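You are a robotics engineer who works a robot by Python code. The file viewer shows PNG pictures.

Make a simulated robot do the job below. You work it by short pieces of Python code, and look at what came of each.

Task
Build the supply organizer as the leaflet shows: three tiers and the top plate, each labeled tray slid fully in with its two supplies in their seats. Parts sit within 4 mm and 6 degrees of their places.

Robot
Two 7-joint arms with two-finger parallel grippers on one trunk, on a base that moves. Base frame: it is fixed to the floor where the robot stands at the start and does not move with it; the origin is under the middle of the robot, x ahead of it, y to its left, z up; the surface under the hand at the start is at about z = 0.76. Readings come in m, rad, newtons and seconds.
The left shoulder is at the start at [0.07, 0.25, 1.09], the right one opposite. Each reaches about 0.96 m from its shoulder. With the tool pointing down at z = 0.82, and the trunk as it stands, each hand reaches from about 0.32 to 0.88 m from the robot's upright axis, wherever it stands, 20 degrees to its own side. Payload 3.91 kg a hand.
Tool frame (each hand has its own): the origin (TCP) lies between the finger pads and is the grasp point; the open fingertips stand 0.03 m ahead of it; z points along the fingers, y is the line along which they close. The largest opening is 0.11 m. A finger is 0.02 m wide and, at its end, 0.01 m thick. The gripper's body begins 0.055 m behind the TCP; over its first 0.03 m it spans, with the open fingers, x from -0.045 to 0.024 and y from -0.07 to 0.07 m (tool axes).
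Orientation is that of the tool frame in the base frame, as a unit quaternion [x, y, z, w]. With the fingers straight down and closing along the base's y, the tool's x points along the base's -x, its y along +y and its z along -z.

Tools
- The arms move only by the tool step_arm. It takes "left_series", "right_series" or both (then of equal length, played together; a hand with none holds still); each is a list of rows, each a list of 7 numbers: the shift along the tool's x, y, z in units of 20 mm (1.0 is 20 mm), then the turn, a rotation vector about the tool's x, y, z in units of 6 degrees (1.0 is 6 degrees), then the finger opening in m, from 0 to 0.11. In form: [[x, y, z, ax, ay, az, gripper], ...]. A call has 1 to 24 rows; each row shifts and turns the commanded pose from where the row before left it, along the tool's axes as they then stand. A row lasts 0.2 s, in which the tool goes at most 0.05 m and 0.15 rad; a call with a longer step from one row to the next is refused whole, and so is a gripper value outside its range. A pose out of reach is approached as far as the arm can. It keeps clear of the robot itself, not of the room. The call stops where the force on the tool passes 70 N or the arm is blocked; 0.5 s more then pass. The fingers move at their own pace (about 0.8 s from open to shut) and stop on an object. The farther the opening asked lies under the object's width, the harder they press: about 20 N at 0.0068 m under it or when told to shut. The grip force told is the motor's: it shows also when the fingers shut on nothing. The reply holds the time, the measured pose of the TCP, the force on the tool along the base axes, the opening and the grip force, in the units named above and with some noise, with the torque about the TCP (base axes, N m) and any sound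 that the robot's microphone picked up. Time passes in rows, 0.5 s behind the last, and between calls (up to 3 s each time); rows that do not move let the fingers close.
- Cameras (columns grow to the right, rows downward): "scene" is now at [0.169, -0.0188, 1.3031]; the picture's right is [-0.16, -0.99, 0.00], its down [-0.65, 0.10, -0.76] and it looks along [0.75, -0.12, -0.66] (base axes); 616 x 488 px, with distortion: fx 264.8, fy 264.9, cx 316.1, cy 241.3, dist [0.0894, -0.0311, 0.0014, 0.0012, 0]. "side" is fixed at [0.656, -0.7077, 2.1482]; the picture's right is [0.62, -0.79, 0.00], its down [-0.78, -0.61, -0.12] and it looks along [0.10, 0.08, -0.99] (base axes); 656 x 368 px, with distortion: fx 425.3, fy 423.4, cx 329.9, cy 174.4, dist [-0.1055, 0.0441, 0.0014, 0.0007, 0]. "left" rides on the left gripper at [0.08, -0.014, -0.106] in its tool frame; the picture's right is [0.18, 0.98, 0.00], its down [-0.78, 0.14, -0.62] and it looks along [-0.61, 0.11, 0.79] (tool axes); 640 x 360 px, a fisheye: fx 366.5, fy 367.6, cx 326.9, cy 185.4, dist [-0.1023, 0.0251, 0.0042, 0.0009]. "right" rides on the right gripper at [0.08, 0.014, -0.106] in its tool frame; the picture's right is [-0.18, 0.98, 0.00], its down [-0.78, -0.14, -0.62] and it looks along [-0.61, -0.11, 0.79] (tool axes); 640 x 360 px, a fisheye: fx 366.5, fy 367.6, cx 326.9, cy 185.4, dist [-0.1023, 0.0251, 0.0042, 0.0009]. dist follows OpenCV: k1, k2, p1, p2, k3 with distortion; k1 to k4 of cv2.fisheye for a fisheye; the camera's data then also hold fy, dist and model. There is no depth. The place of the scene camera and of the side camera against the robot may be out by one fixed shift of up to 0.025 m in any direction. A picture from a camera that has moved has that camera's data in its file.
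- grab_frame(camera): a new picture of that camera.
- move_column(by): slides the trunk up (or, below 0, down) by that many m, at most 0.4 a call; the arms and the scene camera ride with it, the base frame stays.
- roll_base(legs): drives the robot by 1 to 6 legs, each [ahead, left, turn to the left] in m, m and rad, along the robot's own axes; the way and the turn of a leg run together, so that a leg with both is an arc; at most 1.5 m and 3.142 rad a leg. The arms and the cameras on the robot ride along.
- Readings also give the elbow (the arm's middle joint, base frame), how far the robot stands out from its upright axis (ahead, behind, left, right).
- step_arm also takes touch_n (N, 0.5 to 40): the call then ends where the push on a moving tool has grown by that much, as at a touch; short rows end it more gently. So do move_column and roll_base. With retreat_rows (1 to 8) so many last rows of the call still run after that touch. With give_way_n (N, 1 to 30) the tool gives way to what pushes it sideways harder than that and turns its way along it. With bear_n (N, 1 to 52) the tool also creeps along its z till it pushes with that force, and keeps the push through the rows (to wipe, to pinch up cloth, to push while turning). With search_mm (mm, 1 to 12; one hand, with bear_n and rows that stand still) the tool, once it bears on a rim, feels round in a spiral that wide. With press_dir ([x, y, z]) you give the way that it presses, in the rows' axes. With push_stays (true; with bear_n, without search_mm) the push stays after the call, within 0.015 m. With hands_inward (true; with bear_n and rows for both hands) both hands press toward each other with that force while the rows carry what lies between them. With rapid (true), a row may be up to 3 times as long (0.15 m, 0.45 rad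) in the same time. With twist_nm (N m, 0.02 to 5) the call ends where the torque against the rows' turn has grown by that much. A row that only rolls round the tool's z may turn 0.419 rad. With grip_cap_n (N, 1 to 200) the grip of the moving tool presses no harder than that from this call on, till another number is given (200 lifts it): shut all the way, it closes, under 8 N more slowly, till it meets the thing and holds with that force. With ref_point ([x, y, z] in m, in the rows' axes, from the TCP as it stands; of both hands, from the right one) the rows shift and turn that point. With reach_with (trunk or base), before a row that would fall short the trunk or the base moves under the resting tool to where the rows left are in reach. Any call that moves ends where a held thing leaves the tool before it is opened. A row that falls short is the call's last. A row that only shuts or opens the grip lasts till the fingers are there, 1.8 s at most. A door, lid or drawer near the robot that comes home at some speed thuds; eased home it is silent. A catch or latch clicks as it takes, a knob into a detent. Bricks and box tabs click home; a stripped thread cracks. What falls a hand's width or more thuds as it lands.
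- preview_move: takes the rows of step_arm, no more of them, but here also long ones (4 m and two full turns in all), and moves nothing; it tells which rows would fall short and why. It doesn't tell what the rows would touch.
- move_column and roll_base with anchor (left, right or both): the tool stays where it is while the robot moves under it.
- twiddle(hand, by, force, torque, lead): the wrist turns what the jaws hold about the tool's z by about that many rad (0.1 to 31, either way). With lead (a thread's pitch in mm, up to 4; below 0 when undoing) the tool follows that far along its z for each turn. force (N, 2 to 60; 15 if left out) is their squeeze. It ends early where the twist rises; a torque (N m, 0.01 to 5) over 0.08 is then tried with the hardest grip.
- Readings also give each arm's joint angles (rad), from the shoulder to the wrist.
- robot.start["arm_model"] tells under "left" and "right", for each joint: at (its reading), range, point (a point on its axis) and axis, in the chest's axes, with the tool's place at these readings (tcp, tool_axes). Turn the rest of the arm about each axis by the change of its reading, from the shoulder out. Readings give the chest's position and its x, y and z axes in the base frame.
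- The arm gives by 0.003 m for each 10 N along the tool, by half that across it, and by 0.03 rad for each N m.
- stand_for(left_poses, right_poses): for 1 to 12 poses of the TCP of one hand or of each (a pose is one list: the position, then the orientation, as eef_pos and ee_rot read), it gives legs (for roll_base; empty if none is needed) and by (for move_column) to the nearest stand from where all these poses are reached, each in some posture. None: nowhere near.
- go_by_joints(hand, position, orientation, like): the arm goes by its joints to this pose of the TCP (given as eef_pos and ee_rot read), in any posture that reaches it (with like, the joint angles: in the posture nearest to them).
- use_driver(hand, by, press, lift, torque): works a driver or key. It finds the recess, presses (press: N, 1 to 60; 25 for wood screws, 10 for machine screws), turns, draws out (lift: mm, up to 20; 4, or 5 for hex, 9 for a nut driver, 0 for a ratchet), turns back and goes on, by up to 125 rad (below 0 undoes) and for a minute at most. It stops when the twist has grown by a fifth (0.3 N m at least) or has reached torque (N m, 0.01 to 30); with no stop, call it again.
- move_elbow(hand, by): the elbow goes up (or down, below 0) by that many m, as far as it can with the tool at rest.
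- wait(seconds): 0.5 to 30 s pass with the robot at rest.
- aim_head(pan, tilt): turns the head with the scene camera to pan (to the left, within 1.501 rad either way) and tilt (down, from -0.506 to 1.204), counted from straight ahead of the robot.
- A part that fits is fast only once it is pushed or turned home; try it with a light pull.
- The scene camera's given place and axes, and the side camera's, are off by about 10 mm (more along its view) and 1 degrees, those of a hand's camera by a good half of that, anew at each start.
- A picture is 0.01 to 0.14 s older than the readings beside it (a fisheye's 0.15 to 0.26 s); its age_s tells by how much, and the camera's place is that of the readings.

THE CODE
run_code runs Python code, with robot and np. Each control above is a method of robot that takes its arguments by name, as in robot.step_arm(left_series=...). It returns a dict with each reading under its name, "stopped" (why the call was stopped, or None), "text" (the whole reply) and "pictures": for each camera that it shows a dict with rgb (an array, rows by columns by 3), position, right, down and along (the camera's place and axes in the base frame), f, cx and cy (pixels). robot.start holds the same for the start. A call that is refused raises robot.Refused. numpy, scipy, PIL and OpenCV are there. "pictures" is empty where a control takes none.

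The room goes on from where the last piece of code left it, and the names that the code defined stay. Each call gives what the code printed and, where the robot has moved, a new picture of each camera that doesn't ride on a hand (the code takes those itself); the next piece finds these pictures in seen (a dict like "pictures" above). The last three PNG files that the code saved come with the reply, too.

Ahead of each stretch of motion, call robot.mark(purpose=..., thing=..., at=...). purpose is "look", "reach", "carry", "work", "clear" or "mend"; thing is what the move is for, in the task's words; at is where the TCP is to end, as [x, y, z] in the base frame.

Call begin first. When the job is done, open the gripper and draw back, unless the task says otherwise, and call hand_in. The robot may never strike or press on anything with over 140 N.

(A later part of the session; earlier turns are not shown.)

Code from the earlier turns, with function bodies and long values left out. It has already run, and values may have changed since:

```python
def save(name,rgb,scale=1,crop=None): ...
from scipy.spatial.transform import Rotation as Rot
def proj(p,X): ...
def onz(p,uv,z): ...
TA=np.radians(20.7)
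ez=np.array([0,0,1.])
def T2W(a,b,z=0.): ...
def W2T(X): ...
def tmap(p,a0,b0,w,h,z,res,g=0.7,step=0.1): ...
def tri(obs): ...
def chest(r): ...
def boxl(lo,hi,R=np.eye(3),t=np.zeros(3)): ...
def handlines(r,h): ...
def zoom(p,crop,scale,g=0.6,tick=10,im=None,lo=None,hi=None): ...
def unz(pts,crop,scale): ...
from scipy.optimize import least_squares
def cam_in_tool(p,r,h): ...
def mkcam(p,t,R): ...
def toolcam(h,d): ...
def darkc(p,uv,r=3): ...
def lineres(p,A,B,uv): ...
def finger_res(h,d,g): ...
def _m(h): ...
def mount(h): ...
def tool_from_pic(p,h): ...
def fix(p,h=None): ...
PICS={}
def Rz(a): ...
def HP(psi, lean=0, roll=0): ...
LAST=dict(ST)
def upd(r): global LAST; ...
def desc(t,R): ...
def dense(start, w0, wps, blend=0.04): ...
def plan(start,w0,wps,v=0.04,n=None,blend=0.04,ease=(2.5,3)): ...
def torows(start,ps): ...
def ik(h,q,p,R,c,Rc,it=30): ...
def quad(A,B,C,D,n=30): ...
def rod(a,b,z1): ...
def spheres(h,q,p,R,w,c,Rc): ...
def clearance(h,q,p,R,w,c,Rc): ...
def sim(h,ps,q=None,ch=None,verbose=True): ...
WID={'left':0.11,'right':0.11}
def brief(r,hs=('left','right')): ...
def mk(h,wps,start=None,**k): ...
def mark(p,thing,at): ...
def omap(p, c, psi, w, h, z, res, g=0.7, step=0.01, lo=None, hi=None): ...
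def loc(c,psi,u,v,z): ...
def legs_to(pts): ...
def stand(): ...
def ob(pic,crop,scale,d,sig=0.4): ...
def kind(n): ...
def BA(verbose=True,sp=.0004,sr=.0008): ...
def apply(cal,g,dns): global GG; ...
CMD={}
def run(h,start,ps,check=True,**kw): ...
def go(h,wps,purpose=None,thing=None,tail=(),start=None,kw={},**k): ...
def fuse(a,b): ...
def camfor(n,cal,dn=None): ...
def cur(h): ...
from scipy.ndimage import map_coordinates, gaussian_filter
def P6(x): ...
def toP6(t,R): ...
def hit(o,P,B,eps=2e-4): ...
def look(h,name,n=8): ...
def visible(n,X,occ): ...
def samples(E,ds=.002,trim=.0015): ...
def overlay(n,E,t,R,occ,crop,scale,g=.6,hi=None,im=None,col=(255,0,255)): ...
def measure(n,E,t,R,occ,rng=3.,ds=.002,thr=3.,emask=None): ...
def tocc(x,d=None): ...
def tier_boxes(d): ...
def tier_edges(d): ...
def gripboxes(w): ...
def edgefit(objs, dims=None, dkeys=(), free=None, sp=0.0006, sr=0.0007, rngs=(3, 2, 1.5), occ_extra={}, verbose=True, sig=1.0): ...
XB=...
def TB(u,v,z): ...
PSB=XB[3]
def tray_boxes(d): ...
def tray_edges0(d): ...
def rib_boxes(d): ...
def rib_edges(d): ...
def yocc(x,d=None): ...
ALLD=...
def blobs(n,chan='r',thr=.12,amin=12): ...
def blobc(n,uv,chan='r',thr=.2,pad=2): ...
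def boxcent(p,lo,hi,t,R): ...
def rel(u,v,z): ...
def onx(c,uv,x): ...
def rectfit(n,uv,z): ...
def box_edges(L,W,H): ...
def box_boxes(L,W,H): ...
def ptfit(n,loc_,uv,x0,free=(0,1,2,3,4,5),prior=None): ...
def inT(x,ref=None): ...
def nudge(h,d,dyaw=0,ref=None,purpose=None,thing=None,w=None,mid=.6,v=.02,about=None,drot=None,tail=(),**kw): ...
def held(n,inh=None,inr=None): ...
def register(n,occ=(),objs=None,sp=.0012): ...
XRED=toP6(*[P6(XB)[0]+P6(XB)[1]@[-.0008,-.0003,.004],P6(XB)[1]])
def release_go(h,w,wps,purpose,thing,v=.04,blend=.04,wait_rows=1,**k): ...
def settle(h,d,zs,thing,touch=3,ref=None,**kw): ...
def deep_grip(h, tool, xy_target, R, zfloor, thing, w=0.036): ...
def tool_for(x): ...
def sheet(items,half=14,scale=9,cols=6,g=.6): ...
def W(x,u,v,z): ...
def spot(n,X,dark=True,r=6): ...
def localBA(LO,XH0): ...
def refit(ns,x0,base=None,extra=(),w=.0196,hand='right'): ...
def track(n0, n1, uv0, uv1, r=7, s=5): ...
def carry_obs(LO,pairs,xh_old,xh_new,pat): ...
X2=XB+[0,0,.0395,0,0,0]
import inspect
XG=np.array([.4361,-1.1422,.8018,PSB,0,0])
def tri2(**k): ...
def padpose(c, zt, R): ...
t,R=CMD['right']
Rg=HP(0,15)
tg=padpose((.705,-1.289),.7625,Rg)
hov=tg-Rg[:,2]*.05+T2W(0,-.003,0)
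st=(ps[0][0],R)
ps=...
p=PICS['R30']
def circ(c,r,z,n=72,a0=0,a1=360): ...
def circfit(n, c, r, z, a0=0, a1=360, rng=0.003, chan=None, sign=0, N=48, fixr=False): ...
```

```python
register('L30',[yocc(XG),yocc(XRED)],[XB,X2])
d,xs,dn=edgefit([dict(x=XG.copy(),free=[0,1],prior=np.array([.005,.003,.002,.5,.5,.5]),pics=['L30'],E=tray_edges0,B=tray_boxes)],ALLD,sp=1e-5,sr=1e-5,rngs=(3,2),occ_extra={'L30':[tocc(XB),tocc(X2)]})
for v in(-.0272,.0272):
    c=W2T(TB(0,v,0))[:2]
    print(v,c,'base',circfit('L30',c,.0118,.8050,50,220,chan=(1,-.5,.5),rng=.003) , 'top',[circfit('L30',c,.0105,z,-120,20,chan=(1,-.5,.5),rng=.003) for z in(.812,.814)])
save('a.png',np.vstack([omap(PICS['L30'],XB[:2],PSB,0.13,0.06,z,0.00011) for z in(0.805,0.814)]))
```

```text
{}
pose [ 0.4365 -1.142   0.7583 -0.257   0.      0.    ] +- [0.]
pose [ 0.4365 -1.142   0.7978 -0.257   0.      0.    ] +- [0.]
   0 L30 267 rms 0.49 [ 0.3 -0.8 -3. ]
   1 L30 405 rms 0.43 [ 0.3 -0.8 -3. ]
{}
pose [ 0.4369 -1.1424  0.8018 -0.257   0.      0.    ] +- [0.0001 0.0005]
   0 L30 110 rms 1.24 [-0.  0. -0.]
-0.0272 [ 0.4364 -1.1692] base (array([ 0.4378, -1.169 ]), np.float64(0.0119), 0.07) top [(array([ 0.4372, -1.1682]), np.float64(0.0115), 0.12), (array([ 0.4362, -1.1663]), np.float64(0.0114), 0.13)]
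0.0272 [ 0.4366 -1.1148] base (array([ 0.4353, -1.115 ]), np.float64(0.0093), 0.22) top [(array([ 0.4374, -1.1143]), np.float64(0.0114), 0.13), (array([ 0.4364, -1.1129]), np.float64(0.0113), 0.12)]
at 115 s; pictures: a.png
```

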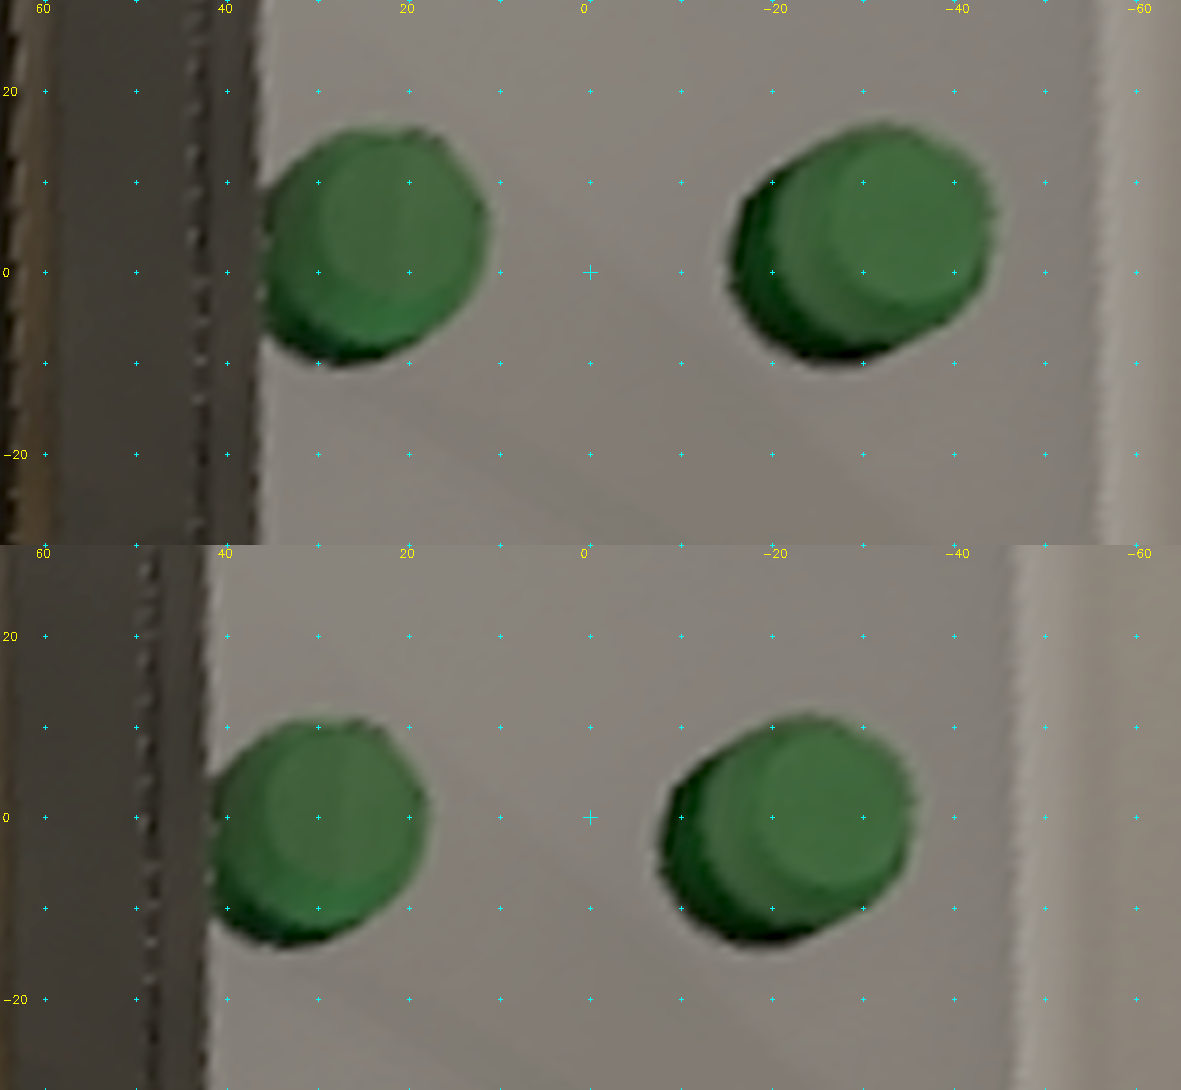

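```python
PEG={'R':np.array([.4376,-1.169]),'L':np.array([.4378,-1.115])}
look('side','S30')
save('a.png',tmap(PICS['S30'],.6,-.45,.9,.4,.797,.0007,step=.05))
XA=np.array([.645,-.45,.7585,180,0,0])
crop=(190,70,280,150)
save('b.png',zoom(PICS['S30'],crop,12))
for k in PICS:
    uv=proj(PICS[k],np.array([T2W(.645,-.45,.79),T2W(.625,-.665,.79),T2W(.613,-.119,.777)])); H_,W_=PICS[k]['rgb'].shape[:2]
    ok=[(0<u<W_ and 0<v<H_) for u,v in uv]
    if any(ok) and k[0]!='S': print(k,np.round(uv).tolist(),np.round(W2T(PICS[k]['position']),2))
```

```text
L0 [[11.0, 144.0], [-46.0, 165.0], [230.0, 13.0]] [ 0.58 -0.04  1.06]
R0 [[441.0, 165.0], [301.0, 218.0], [608.0, 56.0]] [ 0.33 -0.44  1.18]
L1 [[258.0, 323.0], [239.0, 382.0], [267.0, -48.0]] [ 0.64 -0.11  0.98]
L3 [[266.0, 279.0], [244.0, 350.0], [284.0, -46.0]] [ 0.64 -0.11  1.04]
C0 [[347.0, 237.0], [407.0, 219.0], [242.0, 291.0]] [ 0.17 -0.07  1.29]
C1 [[-16.0, 330.0], [73.0, 323.0], [-128.0, 354.0]] [ 0.09 -1.23  1.45]
R5 [[680.0, 225.0], [623.0, 242.0], [742.0, 185.0]] [ 0.19 -1.1   1.07]
C10 [[-16.0, 330.0], [73.0, 322.0], [-128.0, 354.0]] [ 0.09 -1.23  1.45]
L11 [[657.0, 337.0], [610.0, 353.0], [711.0, 303.0]] [ 0.29 -1.15  0.9 ]
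C11 [[-15.0, 330.0], [74.0, 323.0], [-128.0, 354.0]] [ 0.09 -1.23  1.45]
L12 [[345.0, 337.0], [170.0, 231.0], [491.0, 368.0]] [ 0.4  -0.71  0.98]
L13 [[350.0, 404.0], [138.0, 315.0], [501.0, 407.0]] [ 0.41 -0.71  0.89]
L14 [[668.0, 302.0], [623.0, 308.0], [718.0, 276.0]] [ 0.37 -1.12  0.93]
L15 [[673.0, 315.0], [628.0, 325.0], [722.0, 286.0]] [ 0.36 -1.13  0.9 ]
L16 [[674.0, 319.0], [630.0, 330.0], [724.0, 288.0]] [ 0.36 -1.13  0.9 ]
L17 [[590.0, 278.0], [506.0, 273.0], [667.0, 258.0]] [ 0.32 -0.96  1.04]
L18 [[590.0, 279.0], [506.0, 274.0], [668.0, 259.0]] [ 0.32 -0.96  1.04]
L20 [[590.0, 279.0], [507.0, 274.0], [668.0, 259.0]] [ 0.32 -0.96  1.04]
L21 [[591.0, 279.0], [508.0, 273.0], [668.0, 258.0]] [ 0.32 -0.96  1.04]
L23 [[591.0, 279.0], [508.0, 273.0], [668.0, 258.0]] [ 0.32 -0.96  1.04]
C23 [[-14.0, 331.0], [75.0, 324.0], [-127.0, 355.0]] [ 0.09 -1.23  1.46]
L24 [[591.0, 279.0], [507.0, 273.0], [668.0, 259.0]] [ 0.32 -0.96  1.04]
L25 [[590.0, 279.0], [507.0, 274.0], [668.0, 259.0]] [ 0.32 -0.96  1.04]
L26 [[590.0, 279.0], [507.0, 273.0], [668.0, 259.0]] [ 0.32 -0.96  1.04]
L28 [[590.0, 279.0], [507.0, 273.0], [668.0, 259.0]] [ 0.32 -0.96  1.04]
C28 [[-14.0, 330.0], [75.0, 323.0], [-127.0, 355.0]] [ 0.09 -1.23  1.46]
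L29 [[590.0, 279.0], [507.0, 273.0], [668.0, 259.0]] [ 0.32 -0.96  1.04]
C29 [[-14.0, 331.0], [75.0, 323.0], [-127.0, 355.0]] [ 0.09 -1.23  1.46]
L30 [[590.0, 279.0], [507.0, 273.0], [668.0, 259.0]] [ 0.32 -0.96  1.04]
C30 [[-14.0, 331.0], [75.0, 324.0], [-127.0, 355.0]] [ 0.09 -1.23  1.46]
at 115 s; pictures: a.png, b.png
```

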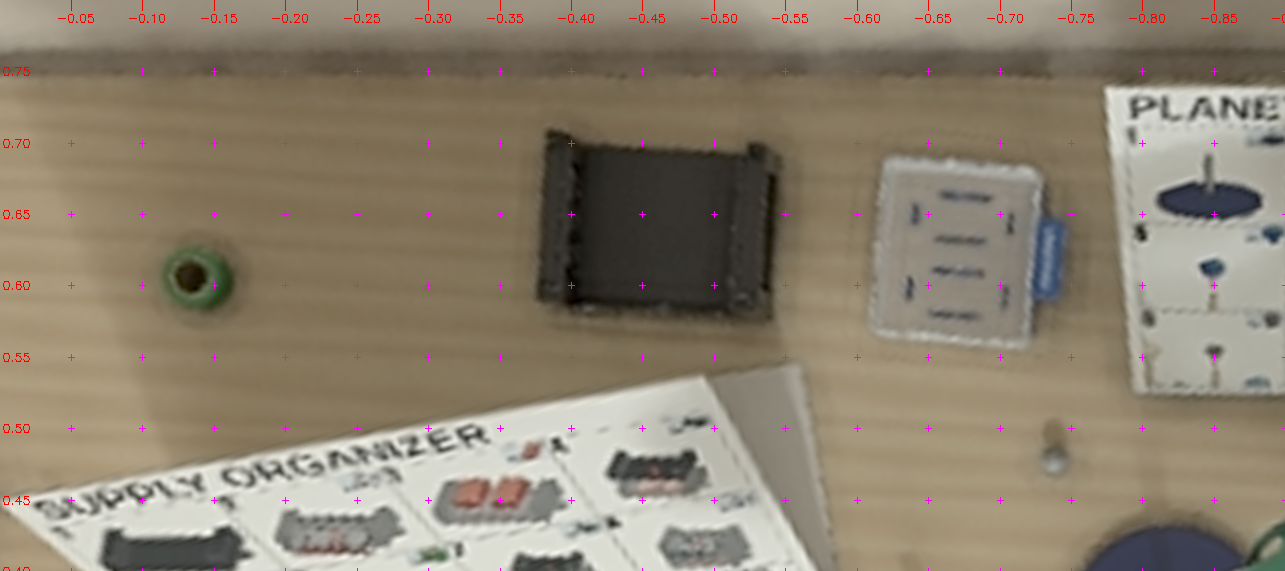

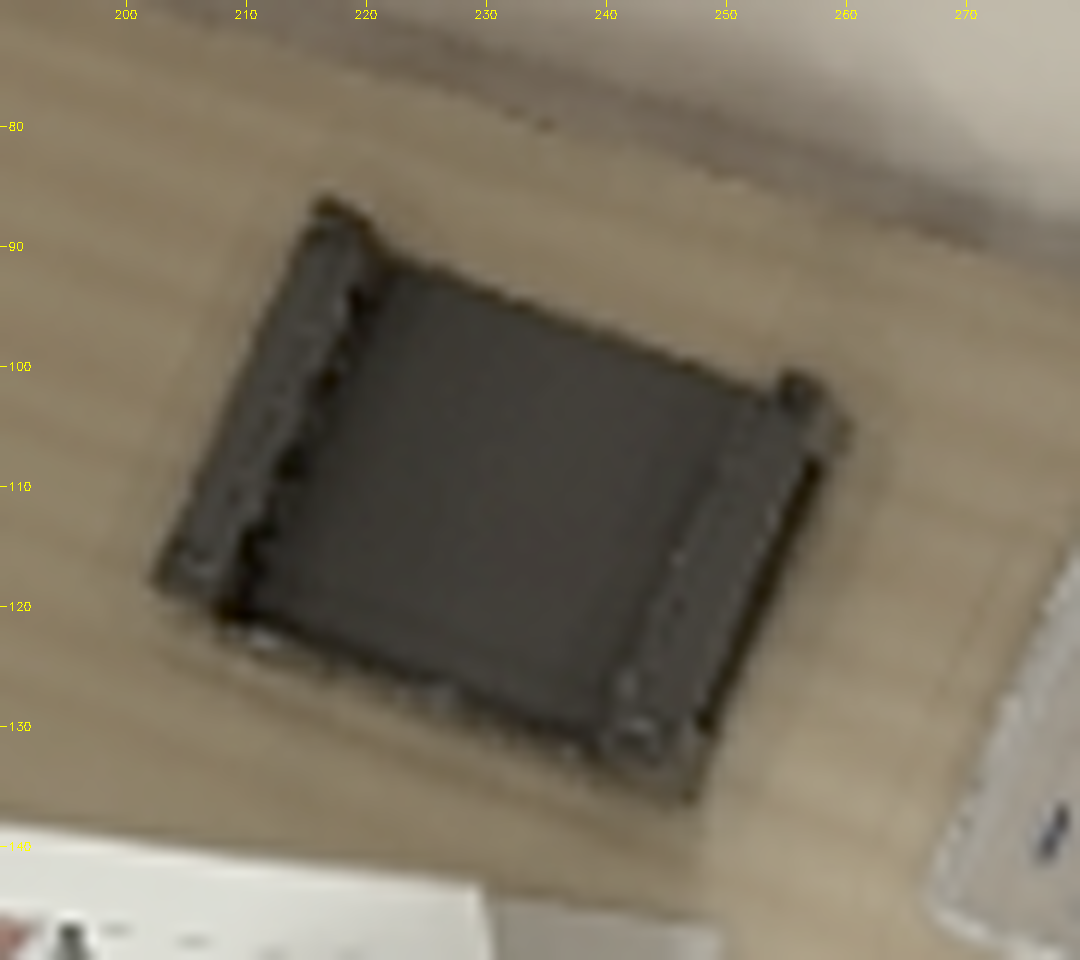

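```python
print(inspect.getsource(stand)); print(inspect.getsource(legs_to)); print(stand())
cN,RcN=chest(LAST); sN=stand()
def chest_at(a,b,psi,z):
    s=stand(); c,Rc=chest(LAST); Q=Rz(np.radians(psi-s[2])); o=T2W(s[0],s[1],0)
    c2=T2W(a,b,0)+Q@(c-o); c2[2]=z; return c2,Q@Rc
def ride(p,R,a,b,psi,z):
    c,Rc=chest(LAST); c2,Rc2=chest_at(a,b,psi,z); Q=Rc2@Rc.T; return c2+Q@(p-c),Q@R
qR=np.array(LAST['right_joint angles']); qL=np.array(LAST['left_joint angles'])
for (a,b,z) in((-.05,-.4,1.254),(-.02,-.4,1.254),(-.02,-.4,1.32),(-.02,-.3,1.254),(-.02,-.3,1.32),(-.02,-.5,1.3),(0,-.45,1.34)):
    ch=chest_at(a,b,-1.5,z); print('stand',a,b,z)
    # right: travel pose then over the rail
    stR=(T2W(a+.55,b,1.1),HP(-10))
    q=sim('right',[(*stR,.05)]*3,q=qR,ch=ch,verbose=False)
    ps=plan(stR,.05,[(T2W(.65,-.387,1.08),HP(-4),.05),(T2W(.65,-.387,.795),HP(-4),.04)])
    sim('right',ps,q=q,ch=ch)
    stL=(T2W(a+.52,b+.28,1.1),HP(0))
    q=sim('left',[(*stL,.05)]*3,q=qL,ch=ch,verbose=False)
    ps=plan(stL,.05,[(T2W(.613,-.119,1.08),HP(0),.06),(T2W(.613,-.119,.795),HP(0),.06)])
    sim('left',ps,q=q,ch=ch)
```

```text
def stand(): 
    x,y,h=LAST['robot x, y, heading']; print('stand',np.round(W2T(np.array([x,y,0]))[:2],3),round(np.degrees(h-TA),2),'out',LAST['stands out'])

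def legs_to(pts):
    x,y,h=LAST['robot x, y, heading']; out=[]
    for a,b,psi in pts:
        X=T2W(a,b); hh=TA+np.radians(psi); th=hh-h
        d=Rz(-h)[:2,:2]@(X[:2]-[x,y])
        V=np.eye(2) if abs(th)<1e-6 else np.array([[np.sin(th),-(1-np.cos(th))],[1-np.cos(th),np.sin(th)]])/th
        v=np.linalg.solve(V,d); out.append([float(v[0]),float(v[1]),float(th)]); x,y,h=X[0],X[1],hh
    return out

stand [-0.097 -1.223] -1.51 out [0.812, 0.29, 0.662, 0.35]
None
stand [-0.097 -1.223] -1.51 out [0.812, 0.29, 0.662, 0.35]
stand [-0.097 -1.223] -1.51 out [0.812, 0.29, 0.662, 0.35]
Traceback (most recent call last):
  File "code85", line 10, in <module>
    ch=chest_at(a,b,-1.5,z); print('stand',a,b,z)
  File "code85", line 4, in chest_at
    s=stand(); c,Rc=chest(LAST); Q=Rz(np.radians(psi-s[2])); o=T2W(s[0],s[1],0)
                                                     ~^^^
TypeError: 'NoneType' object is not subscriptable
at 115 s; pictures: none, as the robot has not moved
```

```python
def standv():
    x,y,h=LAST['robot x, y, heading']; return np.r_[W2T(np.array([x,y,0]))[:2],np.degrees(h-TA)]
def chest_at(a,b,psi,z):
    s=standv(); c,Rc=chest(LAST); Q=Rz(np.radians(psi-s[2])); o=T2W(s[0],s[1],0)
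    c2=T2W(a,b,0)+Q@(c-o); c2[2]=z; return c2,Q@Rc
qR=np.array(LAST['right_joint angles']); qL=np.array(LAST['left_joint angles'])
for (a,b,z) in((-.05,-.4,1.254),(-.02,-.4,1.254),(-.02,-.4,1.32),(-.02,-.3,1.254),(-.02,-.3,1.32),(-.02,-.5,1.3),(0,-.45,1.34)):
    ch=chest_at(a,b,-1.5,z); print('stand',a,b,z)
    # right: travel pose then over the rail
    stR=(T2W(a+.55,b,1.1),HP(-10))
    q=sim('right',[(*stR,.05)]*3,q=qR,ch=ch,verbose=False)
    ps=plan(stR,.05,[(T2W(.65,-.387,1.08),HP(-4),.05),(T2W(.65,-.387,.795),HP(-4),.04)])
    sim('right',ps,q=q,ch=ch)
    stL=(T2W(a+.52,b+.28,1.1),HP(0))
    q=sim('left',[(*stL,.05)]*3,q=qL,ch=ch,verbose=False)
    ps=plan(stL,.05,[(T2W(.613,-.119,1.08),HP(0),.06),(T2W(.613,-.119,.795),HP(0),.06)])
    sim('left',ps,q=q,ch=ch)
```

```text
stand -0.05 -0.4 1.254
right n 13 ikerr 0.0001 margin 0.37 q [ 1.22 -0.03 -1.72  0.75 -1.72  1.22 -2.26] elbow [ 0.39 -0.63  1.12] {'supply': (-0.025, 'fore', 12), 'wall': (0.065, 'fore', 5)}
left n 13 ikerr 0.0002 margin 0.25 q [ 1.07  0.68 -1.46  1.29  1.25 -1.27  0.66] elbow [0.32 0.08 1.1 ] {'supply': (0.038, 'cam', 12)}
stand -0.02 -0.4 1.254
right n 13 ikerr 0.0001 margin 0.40 q [ 1.23  0.04 -1.74  0.93 -1.75  1.22 -2.14] elbow [ 0.42 -0.65  1.12] {'supply': (-0.018, 'fore', 12), 'wall': (0.065, 'fore', 4)}
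left n 13 ikerr 0.0002 margin 0.26 q [ 1.05  0.74 -1.47  1.41  1.23 -1.27  0.73] elbow [0.33 0.1  1.1 ] {'supply': (0.038, 'cam', 12)}
stand -0.02 -0.4 1.32
right n 13 ikerr 0.0002 margin 0.36 q [ 1.13 -0.04 -1.76  0.73 -1.77  1.14 -2.24] elbow [ 0.41 -0.62  1.15] {'supply': (-0.007, 'fore', 12), 'wall': (0.065, 'fore', 4)}
left n 13 ikerr 0.0001 margin 0.37 q [ 0.98  0.67 -1.49  1.27  1.2  -1.16  0.68] elbow [0.34 0.08 1.14] {'supply': (0.038, 'cam', 12)}
stand -0.02 -0.3 1.254
right n 13 ikerr 0.0001 margin 0.40 q [ 1.23  0.26 -1.73  1.11 -1.77  1.21 -2.18] elbow [ 0.41 -0.64  1.12] {'supply': (-0.018, 'fore', 12), 'wall': (0.065, 'fore', 5)}
left n 13 ikerr 0.0001 margin 0.25 q [ 1.08  0.57 -1.5   1.4   1.19 -1.31  0.88] elbow [0.37 0.14 1.09] {'supply': (0.038, 'cam', 12)}
stand -0.02 -0.3 1.32
right n 13 ikerr 0.0001 margin 0.48 q [ 1.14  0.19 -1.75  0.95 -1.79  1.12 -2.25] elbow [ 0.41 -0.62  1.15] {'supply': (-0.004, 'fore', 12), 'wall': (0.065, 'fore', 5)}
left n 13 ikerr 0.0001 margin 0.36 q [ 1.    0.51 -1.52  1.26  1.15 -1.2   0.83] elbow [0.37 0.12 1.13] {'supply': (0.038, 'cam', 12)}
stand -0.02 -0.5 1.3
right n 14 ikerr 0.0002 margin 0.04 q [ 1.11 -0.36 -1.74  0.33 -1.71  1.17 -2.34] elbow [ 0.38 -0.6   1.14] {'supply': (-0.015, 'fore', 13), 'wall': (0.065, 'fore', 5)}
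left n 13 ikerr 0.0001 margin 0.34 q [ 0.99  0.82 -1.46  1.26  1.28 -1.15  0.5 ] elbow [0.31 0.02 1.14] {'supply': (0.038, 'cam', 12)}
stand 0 -0.45 1.34
right n 13 ikerr 0.0002 margin 0.24 q [ 1.08 -0.16 -1.77  0.62 -1.77  1.12 -2.22] elbow [ 0.41 -0.62  1.15] {'supply': (-0.002, 'fore', 12), 'wall': (0.065, 'fore', 4)}
left n 12 ikerr 0.0001 margin 0.40 q [ 0.94  0.76 -1.5   1.28  1.21 -1.1   0.62] elbow [0.33 0.05 1.16] {'supply': (0.038, 'cam', 11)}
at 115 s; pictures: none, as the robot has not moved
```

```python
Rg=HP(0,15); TAPE2=np.array([.7078,-1.2897]); tg=padpose(TAPE2,.7635,Rg)
r=go('right',[(tg-Rg[:,2]*.02+T2W(-.001,-.0005,0),Rg,.058),(tg+T2W(-.001,-.0005,0),Rg,.056)],'reach','tape roll',tail=[0.],v=.028,blend=.01)
look('right','R31')
save('a.png',zoom(PICS['R31'],(200,60,520,260),4,tick=20))
```

```text
stopped: None | t 117.1
  right T=[ 0.7032 -1.2873  0.7948] psi 0.03 lean 14.64 roll 0.29 | read [ 0.7031 -1.2871  0.7939] F [-0.2  0.7 -0.2] Tq [-0.03 -0.01 -0.01] w 0.0398 g 20.0
    q [1.22, -0.028, -1.703, 0.503, -1.792, 0.984, -2.527] elbow [ 0.34 -1.45  1.11]
  chest [-0.089 -1.222  1.254]
   ["right joints allow a turn about the tool's z of: [5.585, -0.349]"]
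  miss mm [ 2.1  2.9 -0.7] deg [0.28 0.36 0.1 ]
at 117 s; pictures: scene, side, a.png
```

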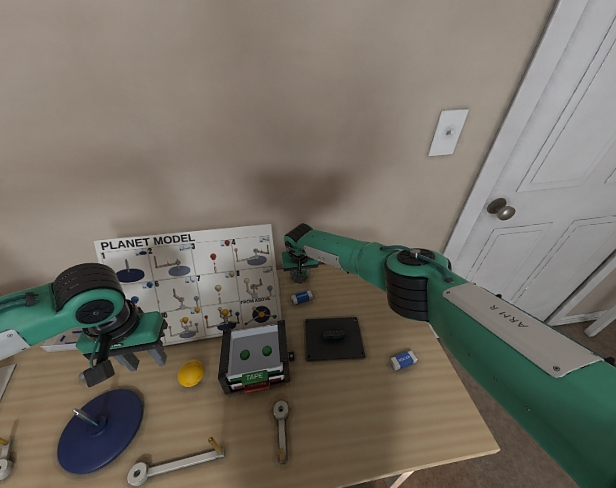

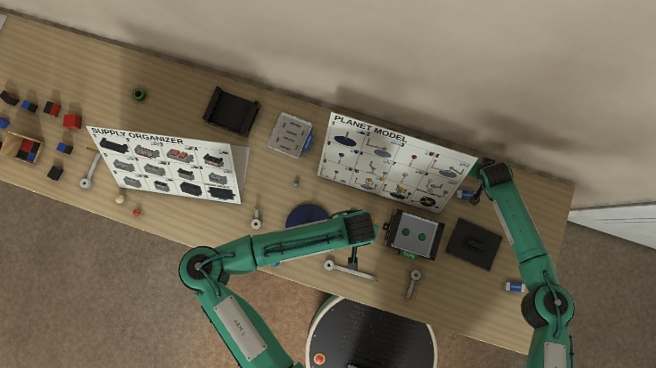

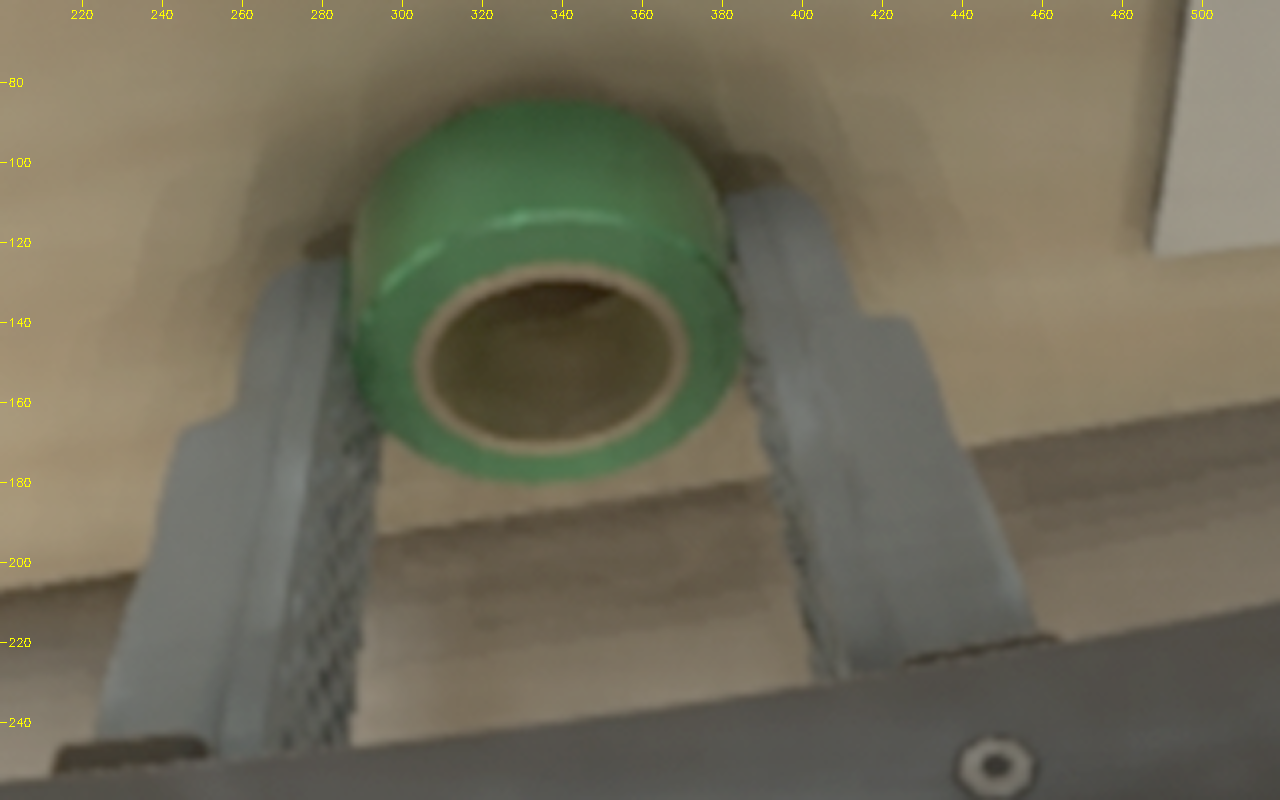

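```python
for z in(.776,.777,.778):
    c=W2T(onz(PICS['R31'],[(337.5,149)],z))[0][:2]; print(z,circfit('R31',c,.0123,z,chan=(1,1,1),rng=.0015))
c,rr,_=circfit('R31',c,.0123,.7775,chan=(1,1,1),rng=.0015)
t,R=PICS['R31']['tool']; tt,Rt=P6([c[0],c[1],.7595,0,0,0]); INH=R.T@(tt-t); INHR=R.T@Rt; print(INH)
def run2(d,check=True,**kw):
    # d: {hand:(start,ps)}
    n=max(len(ps) for _,ps in d.values()); assert n<=24,n
    rows={}
    for h,(st,ps) in d.items(): rows[h+'_series']=torows(st,ps+[ps[-1]]*(n-len(ps)))
    if check:
        pv=robot.preview_move(**rows)['text']
        if 'fall short' in pv: print('PREVIEW',pv); return None
    r=upd(robot.step_arm(**rows,**kw)); brief(r,tuple(d))
    for h,(st,ps) in d.items():
        WID[h]=ps[-1][2]; t,R=cur(h); print(' ',h,'miss mm',np.round(W2T(t-ps[-1][0])*1000,1),'deg',np.round(np.degrees(Rz(-TA)@Rot.from_matrix(R@ps[-1][1].T).as_rotvec()),2))
        CMD[h]=(ps[-1][0].copy(),ps[-1][1].copy()) if r['stopped'] is None else None
    return r
t0,R0_=CMD['right']
hov=tool_for([*PEG['R'],.823,-90,0,0]); hi=tool_for([*(PEG['R']+[.005,-.008]),.868,-90,0,0])
wps=[(t0+T2W(-.012,-.008,.05),R0_,0),(T2W(.56,-1.31,.905),HP(-25,15),0),(*hi,0),(*hov,0)]
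psR=plan((t0,R0_),0,wps,v=.038,blend=.04); sim('right',psR); print(desc(*hov))
stL=CMD.get('left') or cur('left'); print(desc(*stL))
psL=plan(stL,WID['left'],[(T2W(.42,-.93,1.085),HP(0),.06)],v=.02); sim('left',psL)
for p,R,w in psR: print(np.round(W2T(p+R@INH),3),end=' ')
```

```text
0.776 (array([ 0.7102, -1.2875]), np.float64(0.0126), 0.09)
0.777 (array([ 0.7091, -1.2874]), np.float64(0.0125), 0.09)
0.778 (array([ 0.708 , -1.2873]), np.float64(0.0124), 0.09)
[ 0.0037 -0.0002  0.0355]
right n 17 ikerr 0.0001 margin 0.34 q [ 1.23  0.02 -1.7   1.38 -1.93  1.63 -0.18] elbow [ 0.35 -1.47  1.12] {'planet': (0.015, 'body', 0), 'wall': (0.049, 'finger', 0)}
T=[ 0.4376 -1.1636  0.8583] psi -89.97 lean 14.64 roll 0.29
T=[ 0.4  -0.95  0.95] psi -0.00 lean -0.00 roll -0.00
left n 10 ikerr 0.0001 margin 0.28 q [ 1.39  1.07 -1.28  2.04  1.55 -1.72  0.98] elbow [ 0.2  -0.64  1.22] {}
[ 0.704 -1.292  0.772] [ 0.697 -1.296  0.797] [ 0.671 -1.301  0.821] [ 0.637 -1.305  0.837] [ 0.604 -1.308  0.852] [ 0.572 -1.308  0.865] [ 0.551 -1.298  0.87 ] [ 0.537 -1.282  0.869] [ 0.523 -1.266  0.869] [ 0.509 -1.251  0.869] [ 0.494 -1.235  0.869] [ 0.48  -1.219  0.869] [ 0.466 -1.203  0.868] [ 0.451 -1.187  0.868] [ 0.441 -1.174  0.849] [ 0.438 -1.17   0.83 ] [ 0.438 -1.169  0.823]
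at 117 s; pictures: none, as the robot has not moved
```

```python
hi=tool_for([*(PEG['R']+[.001,0]),.868,-90,0,0])
wps=[(t0+T2W(-.012,-.008,.05),R0_,0),(T2W(.56,-1.31,.905),HP(-25,15),0),(*hi,0),(*hov,0)]
psR=plan((t0,R0_),0,wps,v=.038,blend=.03)
mark('carry','tape roll',psR[-1][0]); r=run2({'right':((t0,R0_),psR),'left':(stL,psL)})
look('right','R32'); look('left','L32')
save('a.png',zoom(PICS['R32'],(160,0,520,260),3.5,tick=20)); save('b.png',zoom(PICS['L32'],(0,0,320,200),4,tick=20))
```

```text
stopped: None | t 121.7
  right T=[ 0.4393 -1.1633  0.858 ] psi -89.80 lean 14.30 roll 0.25 | read [ 0.4383 -1.1627  0.8577] F [-0.7 -0.3  0.1] Tq [-0.02 -0.02  0.02] w 0.0398 g 20.3
    q [1.236, 0.017, -1.698, 1.372, -1.934, 1.621, -0.185] elbow [ 0.35 -1.47  1.12]
  left T=[ 0.4182 -0.9305  1.083 ] psi -0.10 lean 0.03 roll -0.13 | read [ 0.4188 -0.9307  1.0827] F [0.  0.  0.7] Tq [ 0.02  0.02 -0.06] w 0.0593 g 0.2
    q [1.381, 1.068, -1.281, 2.051, 1.543, -1.717, 0.988] elbow [ 0.19 -0.64  1.22]
  chest [-0.089 -1.22   1.255]
   ["left joints allow a turn about the tool's z of: [3.84, -1.92]", "right joints allow a turn about the tool's z of: [3.491, -2.793]"]
  right miss mm [ 1.6  0.4 -0.3] deg [0.35 0.05 0.16]
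  left miss mm [-1.8 -0.5 -2. ] deg [-0.13 -0.03 -0.1 ]
at 122 s; pictures: scene, side, a.png, b.png
```

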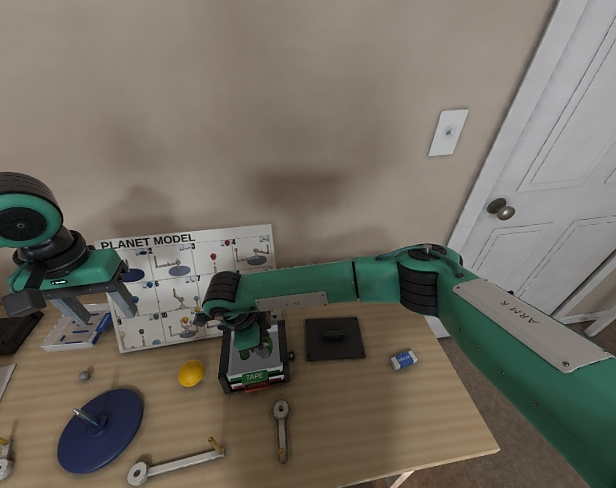

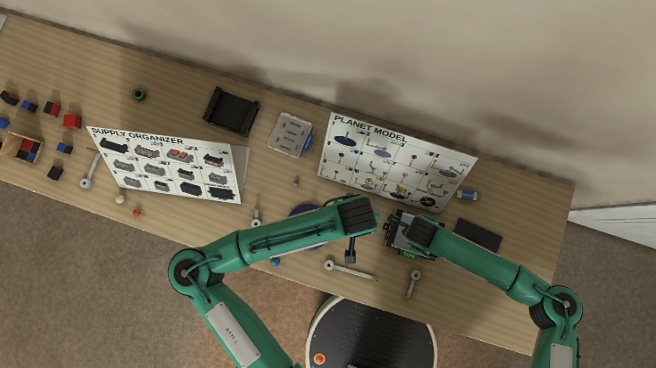

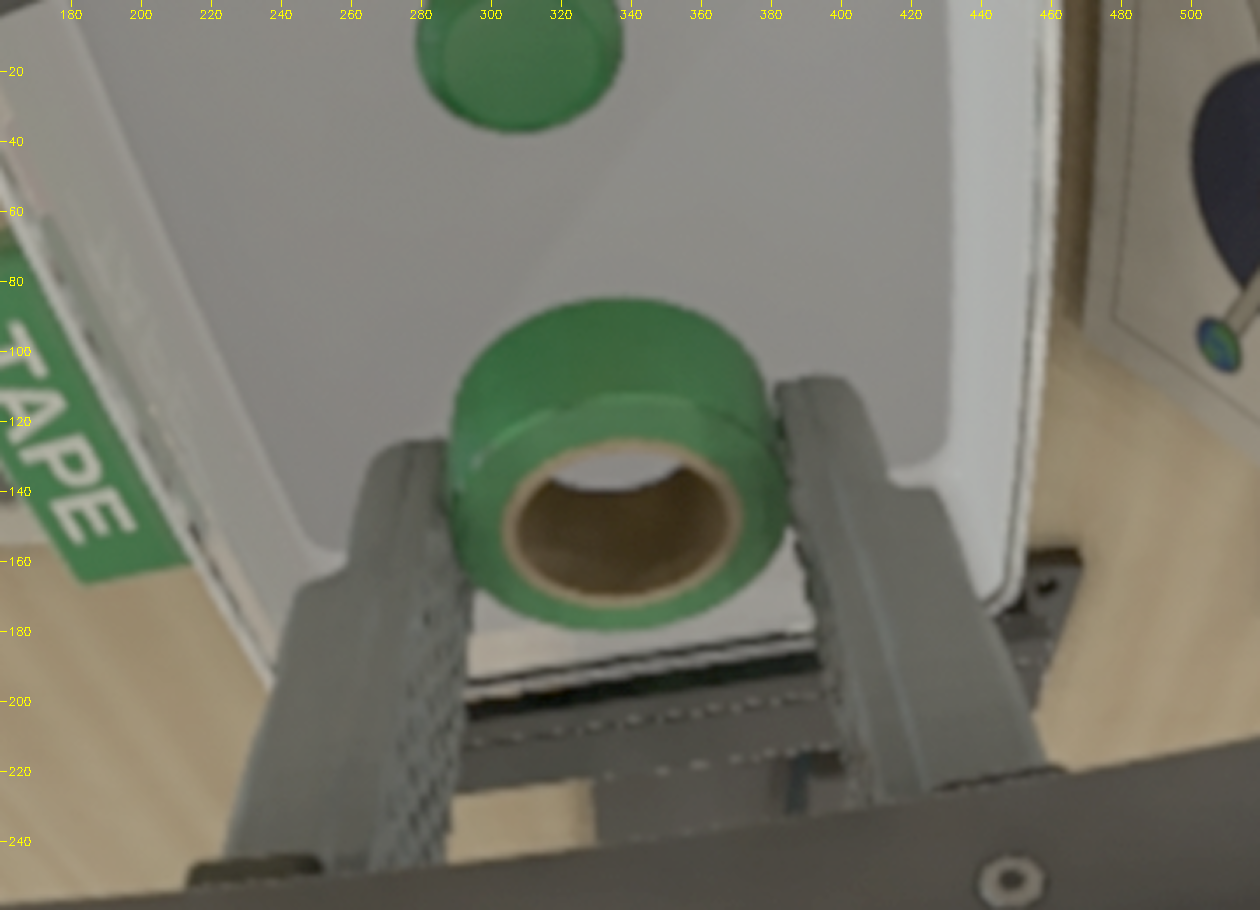

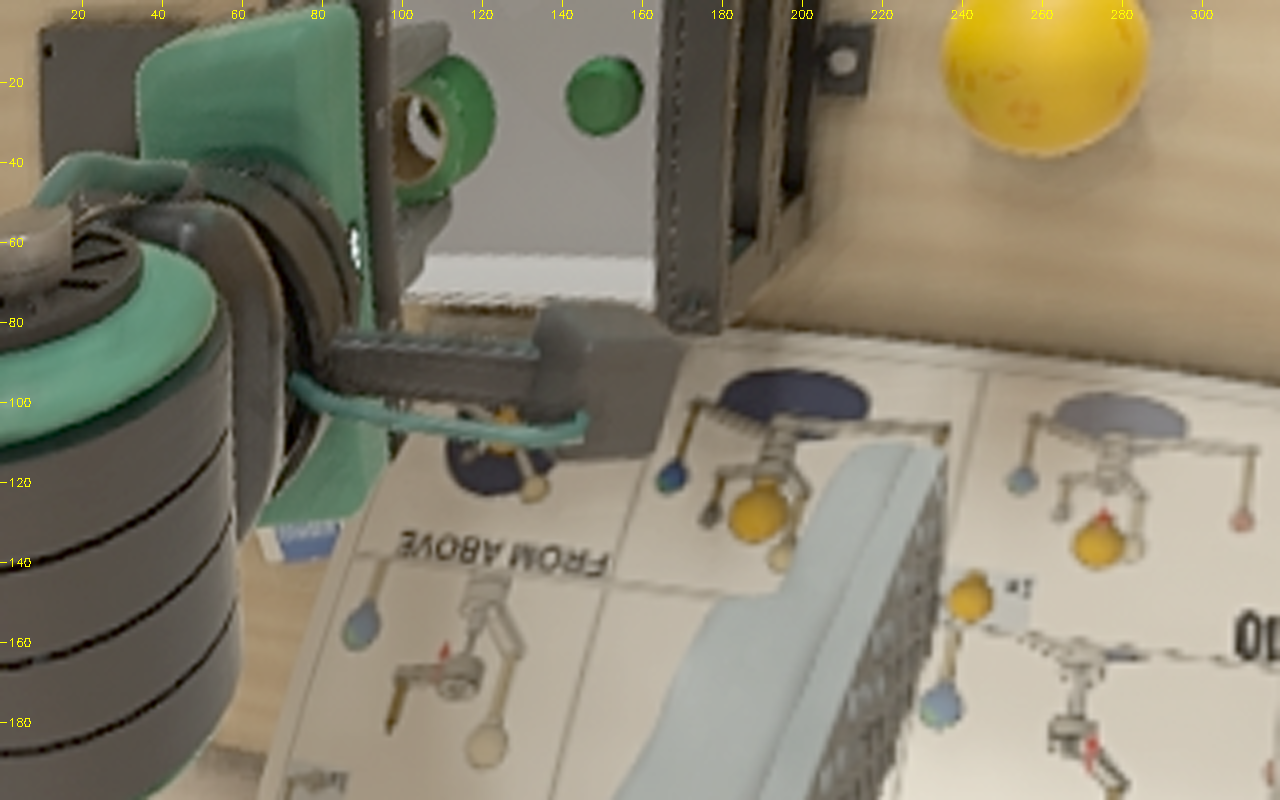

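```python
xh=held('R32'); print(xh)
print('left peg top',circfit('R32',PEG['L'],.0083,.8143,chan=None,rng=.002),'shoulder',circfit('R32',PEG['L'],.0117,.8115,180,360,chan=(1,-.5,.5),rng=.003))
print('roll',circfit('R32',xh[:2],.0124,xh[2]+.018,chan=(1,1,1),rng=.0015))
save('a.png',np.hstack([omap(PICS['R32'],XB[:2],PSB,0.13,0.13,z,0.0002) for z in(0.8143,0.805)]))
```

```text
[  0.4392  -1.1684   0.8227 -89.8408   0.3465  -0.0455]
left peg top (array([ 0.4371, -1.1164]), np.float64(0.0097), 0.3) shoulder (array([ 0.4377, -1.1178]), np.float64(0.0117), 0.03)
roll (array([ 0.4391, -1.1685]), np.float64(0.0122), 0.22)
at 122 s; pictures: a.png
```

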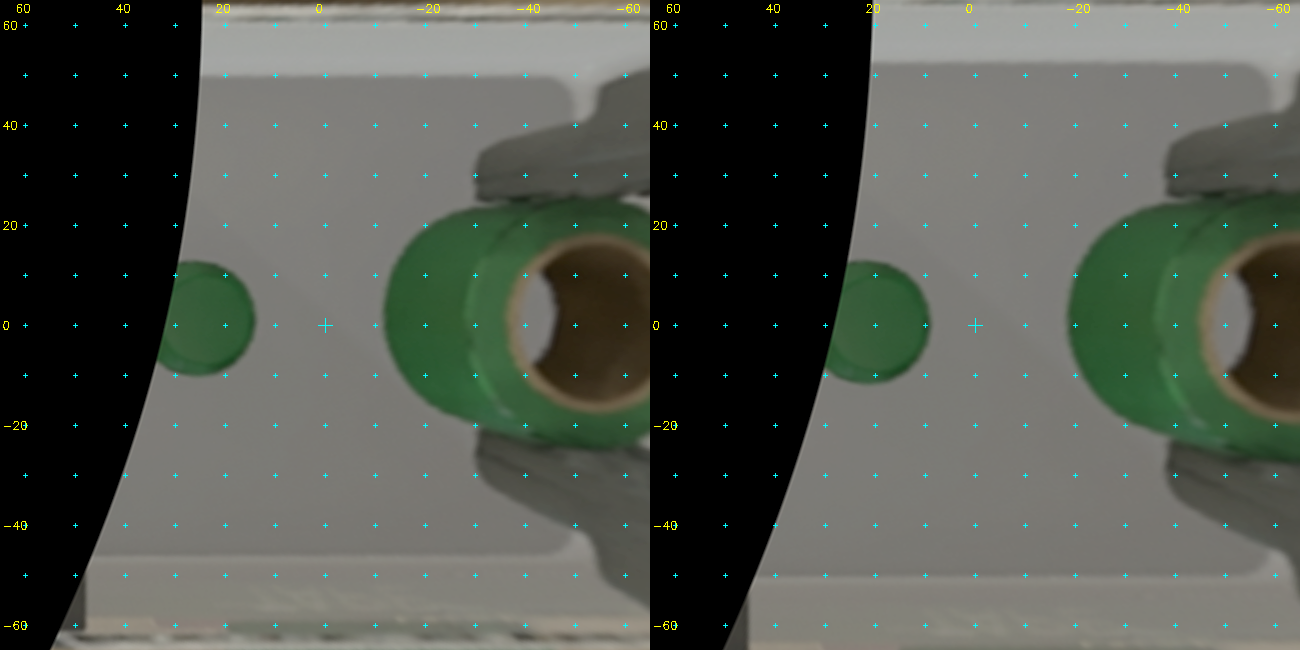

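```python
print('L32 left peg base',circfit('L32',PEG['L'],.0118,.805,50,200,chan=(1,-.5,.5),rng=.003),'shoulder',circfit('L32',PEG['L'],.0117,.8115,-130,20,chan=(1,-.5,.5),rng=.003))
print('L32 roll bottom',circfit('L32',xh[:2],.02,.8227,20,160,chan=(1,-.5,.5),rng=.004),circfit('L32',xh[:2],.02,.8227,20,160,chan=(1,-.5,.5),rng=.004,fixr=True))
save('a.png',np.hstack([omap(PICS['L32'],XB[:2],PSB,0.13,0.09,z,0.0002) for z in(0.8227,0.805)]))
```

```text
L32 left peg base (array([ 0.4376, -1.1152]), np.float64(0.0114), 0.12) shoulder (array([ 0.4375, -1.1152]), np.float64(0.0116), 0.1)
L32 roll bottom (array([ 0.4391, -1.1648]), np.float64(0.0202), 0.04) (array([ 0.4391, -1.1645]), 0.02, 0.07)
at 122 s; pictures: a.png
```

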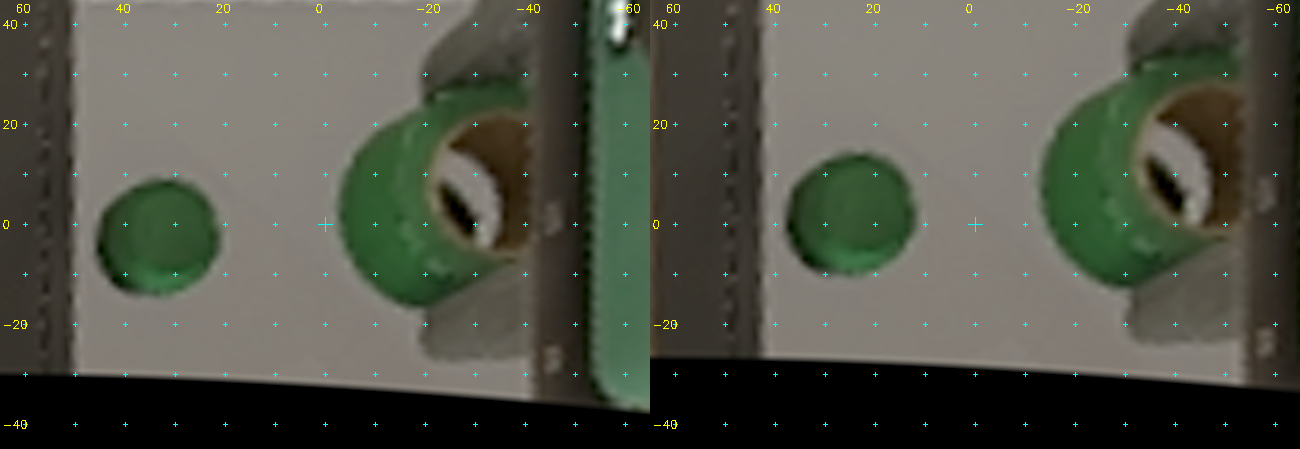

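```python
r=settle('right',(-1.3,-3.3),[-2,-6,-10,-13.5,-16,-18,-19.5],'tape roll',touch=4)
look('right','R33'); look('left','L33'); print(held('R33'))
save('a.png',zoom(PICS['R33'],(160,0,520,260),3.5,tick=20)); save('b.png',zoom(PICS['L33'],(40,0,220,110),6,tick=20))
```

```text
stopped: stopped in row 5 (right hand): the force on the tool changed by as much as was asked; the commanded pose now lies on the row's line, as far along as the tool got | t 123.3
  right T=[ 0.4382 -1.1667  0.8477] psi -89.90 lean 14.27 roll 0.29 | read [ 0.438  -1.1661  0.8473] F [ 0.1 -0.4  0.4] Tq [-0.01 -0.01  0.  ] w 0.0398 g 20.2
    q [1.223, 0.021, -1.71, 1.368, -1.944, 1.606, -0.187] elbow [ 0.34 -1.47  1.12]
  chest [-0.089 -1.22   1.255]
   ["right joints allow a turn about the tool's z of: [3.491, -2.793]", "stopped in row 5 (right hand): the force on the tool changed by as much as was asked; the commanded pose now lies on the row's line, as far along as the tool got"]
  miss mm [1.9 0.2 8.9] deg [0.37 0.   0.07]
[  0.4382  -1.1718   0.8124 -89.9277   0.3698  -0.0012]
at 123 s; pictures: scene, side, a.png, b.png
```

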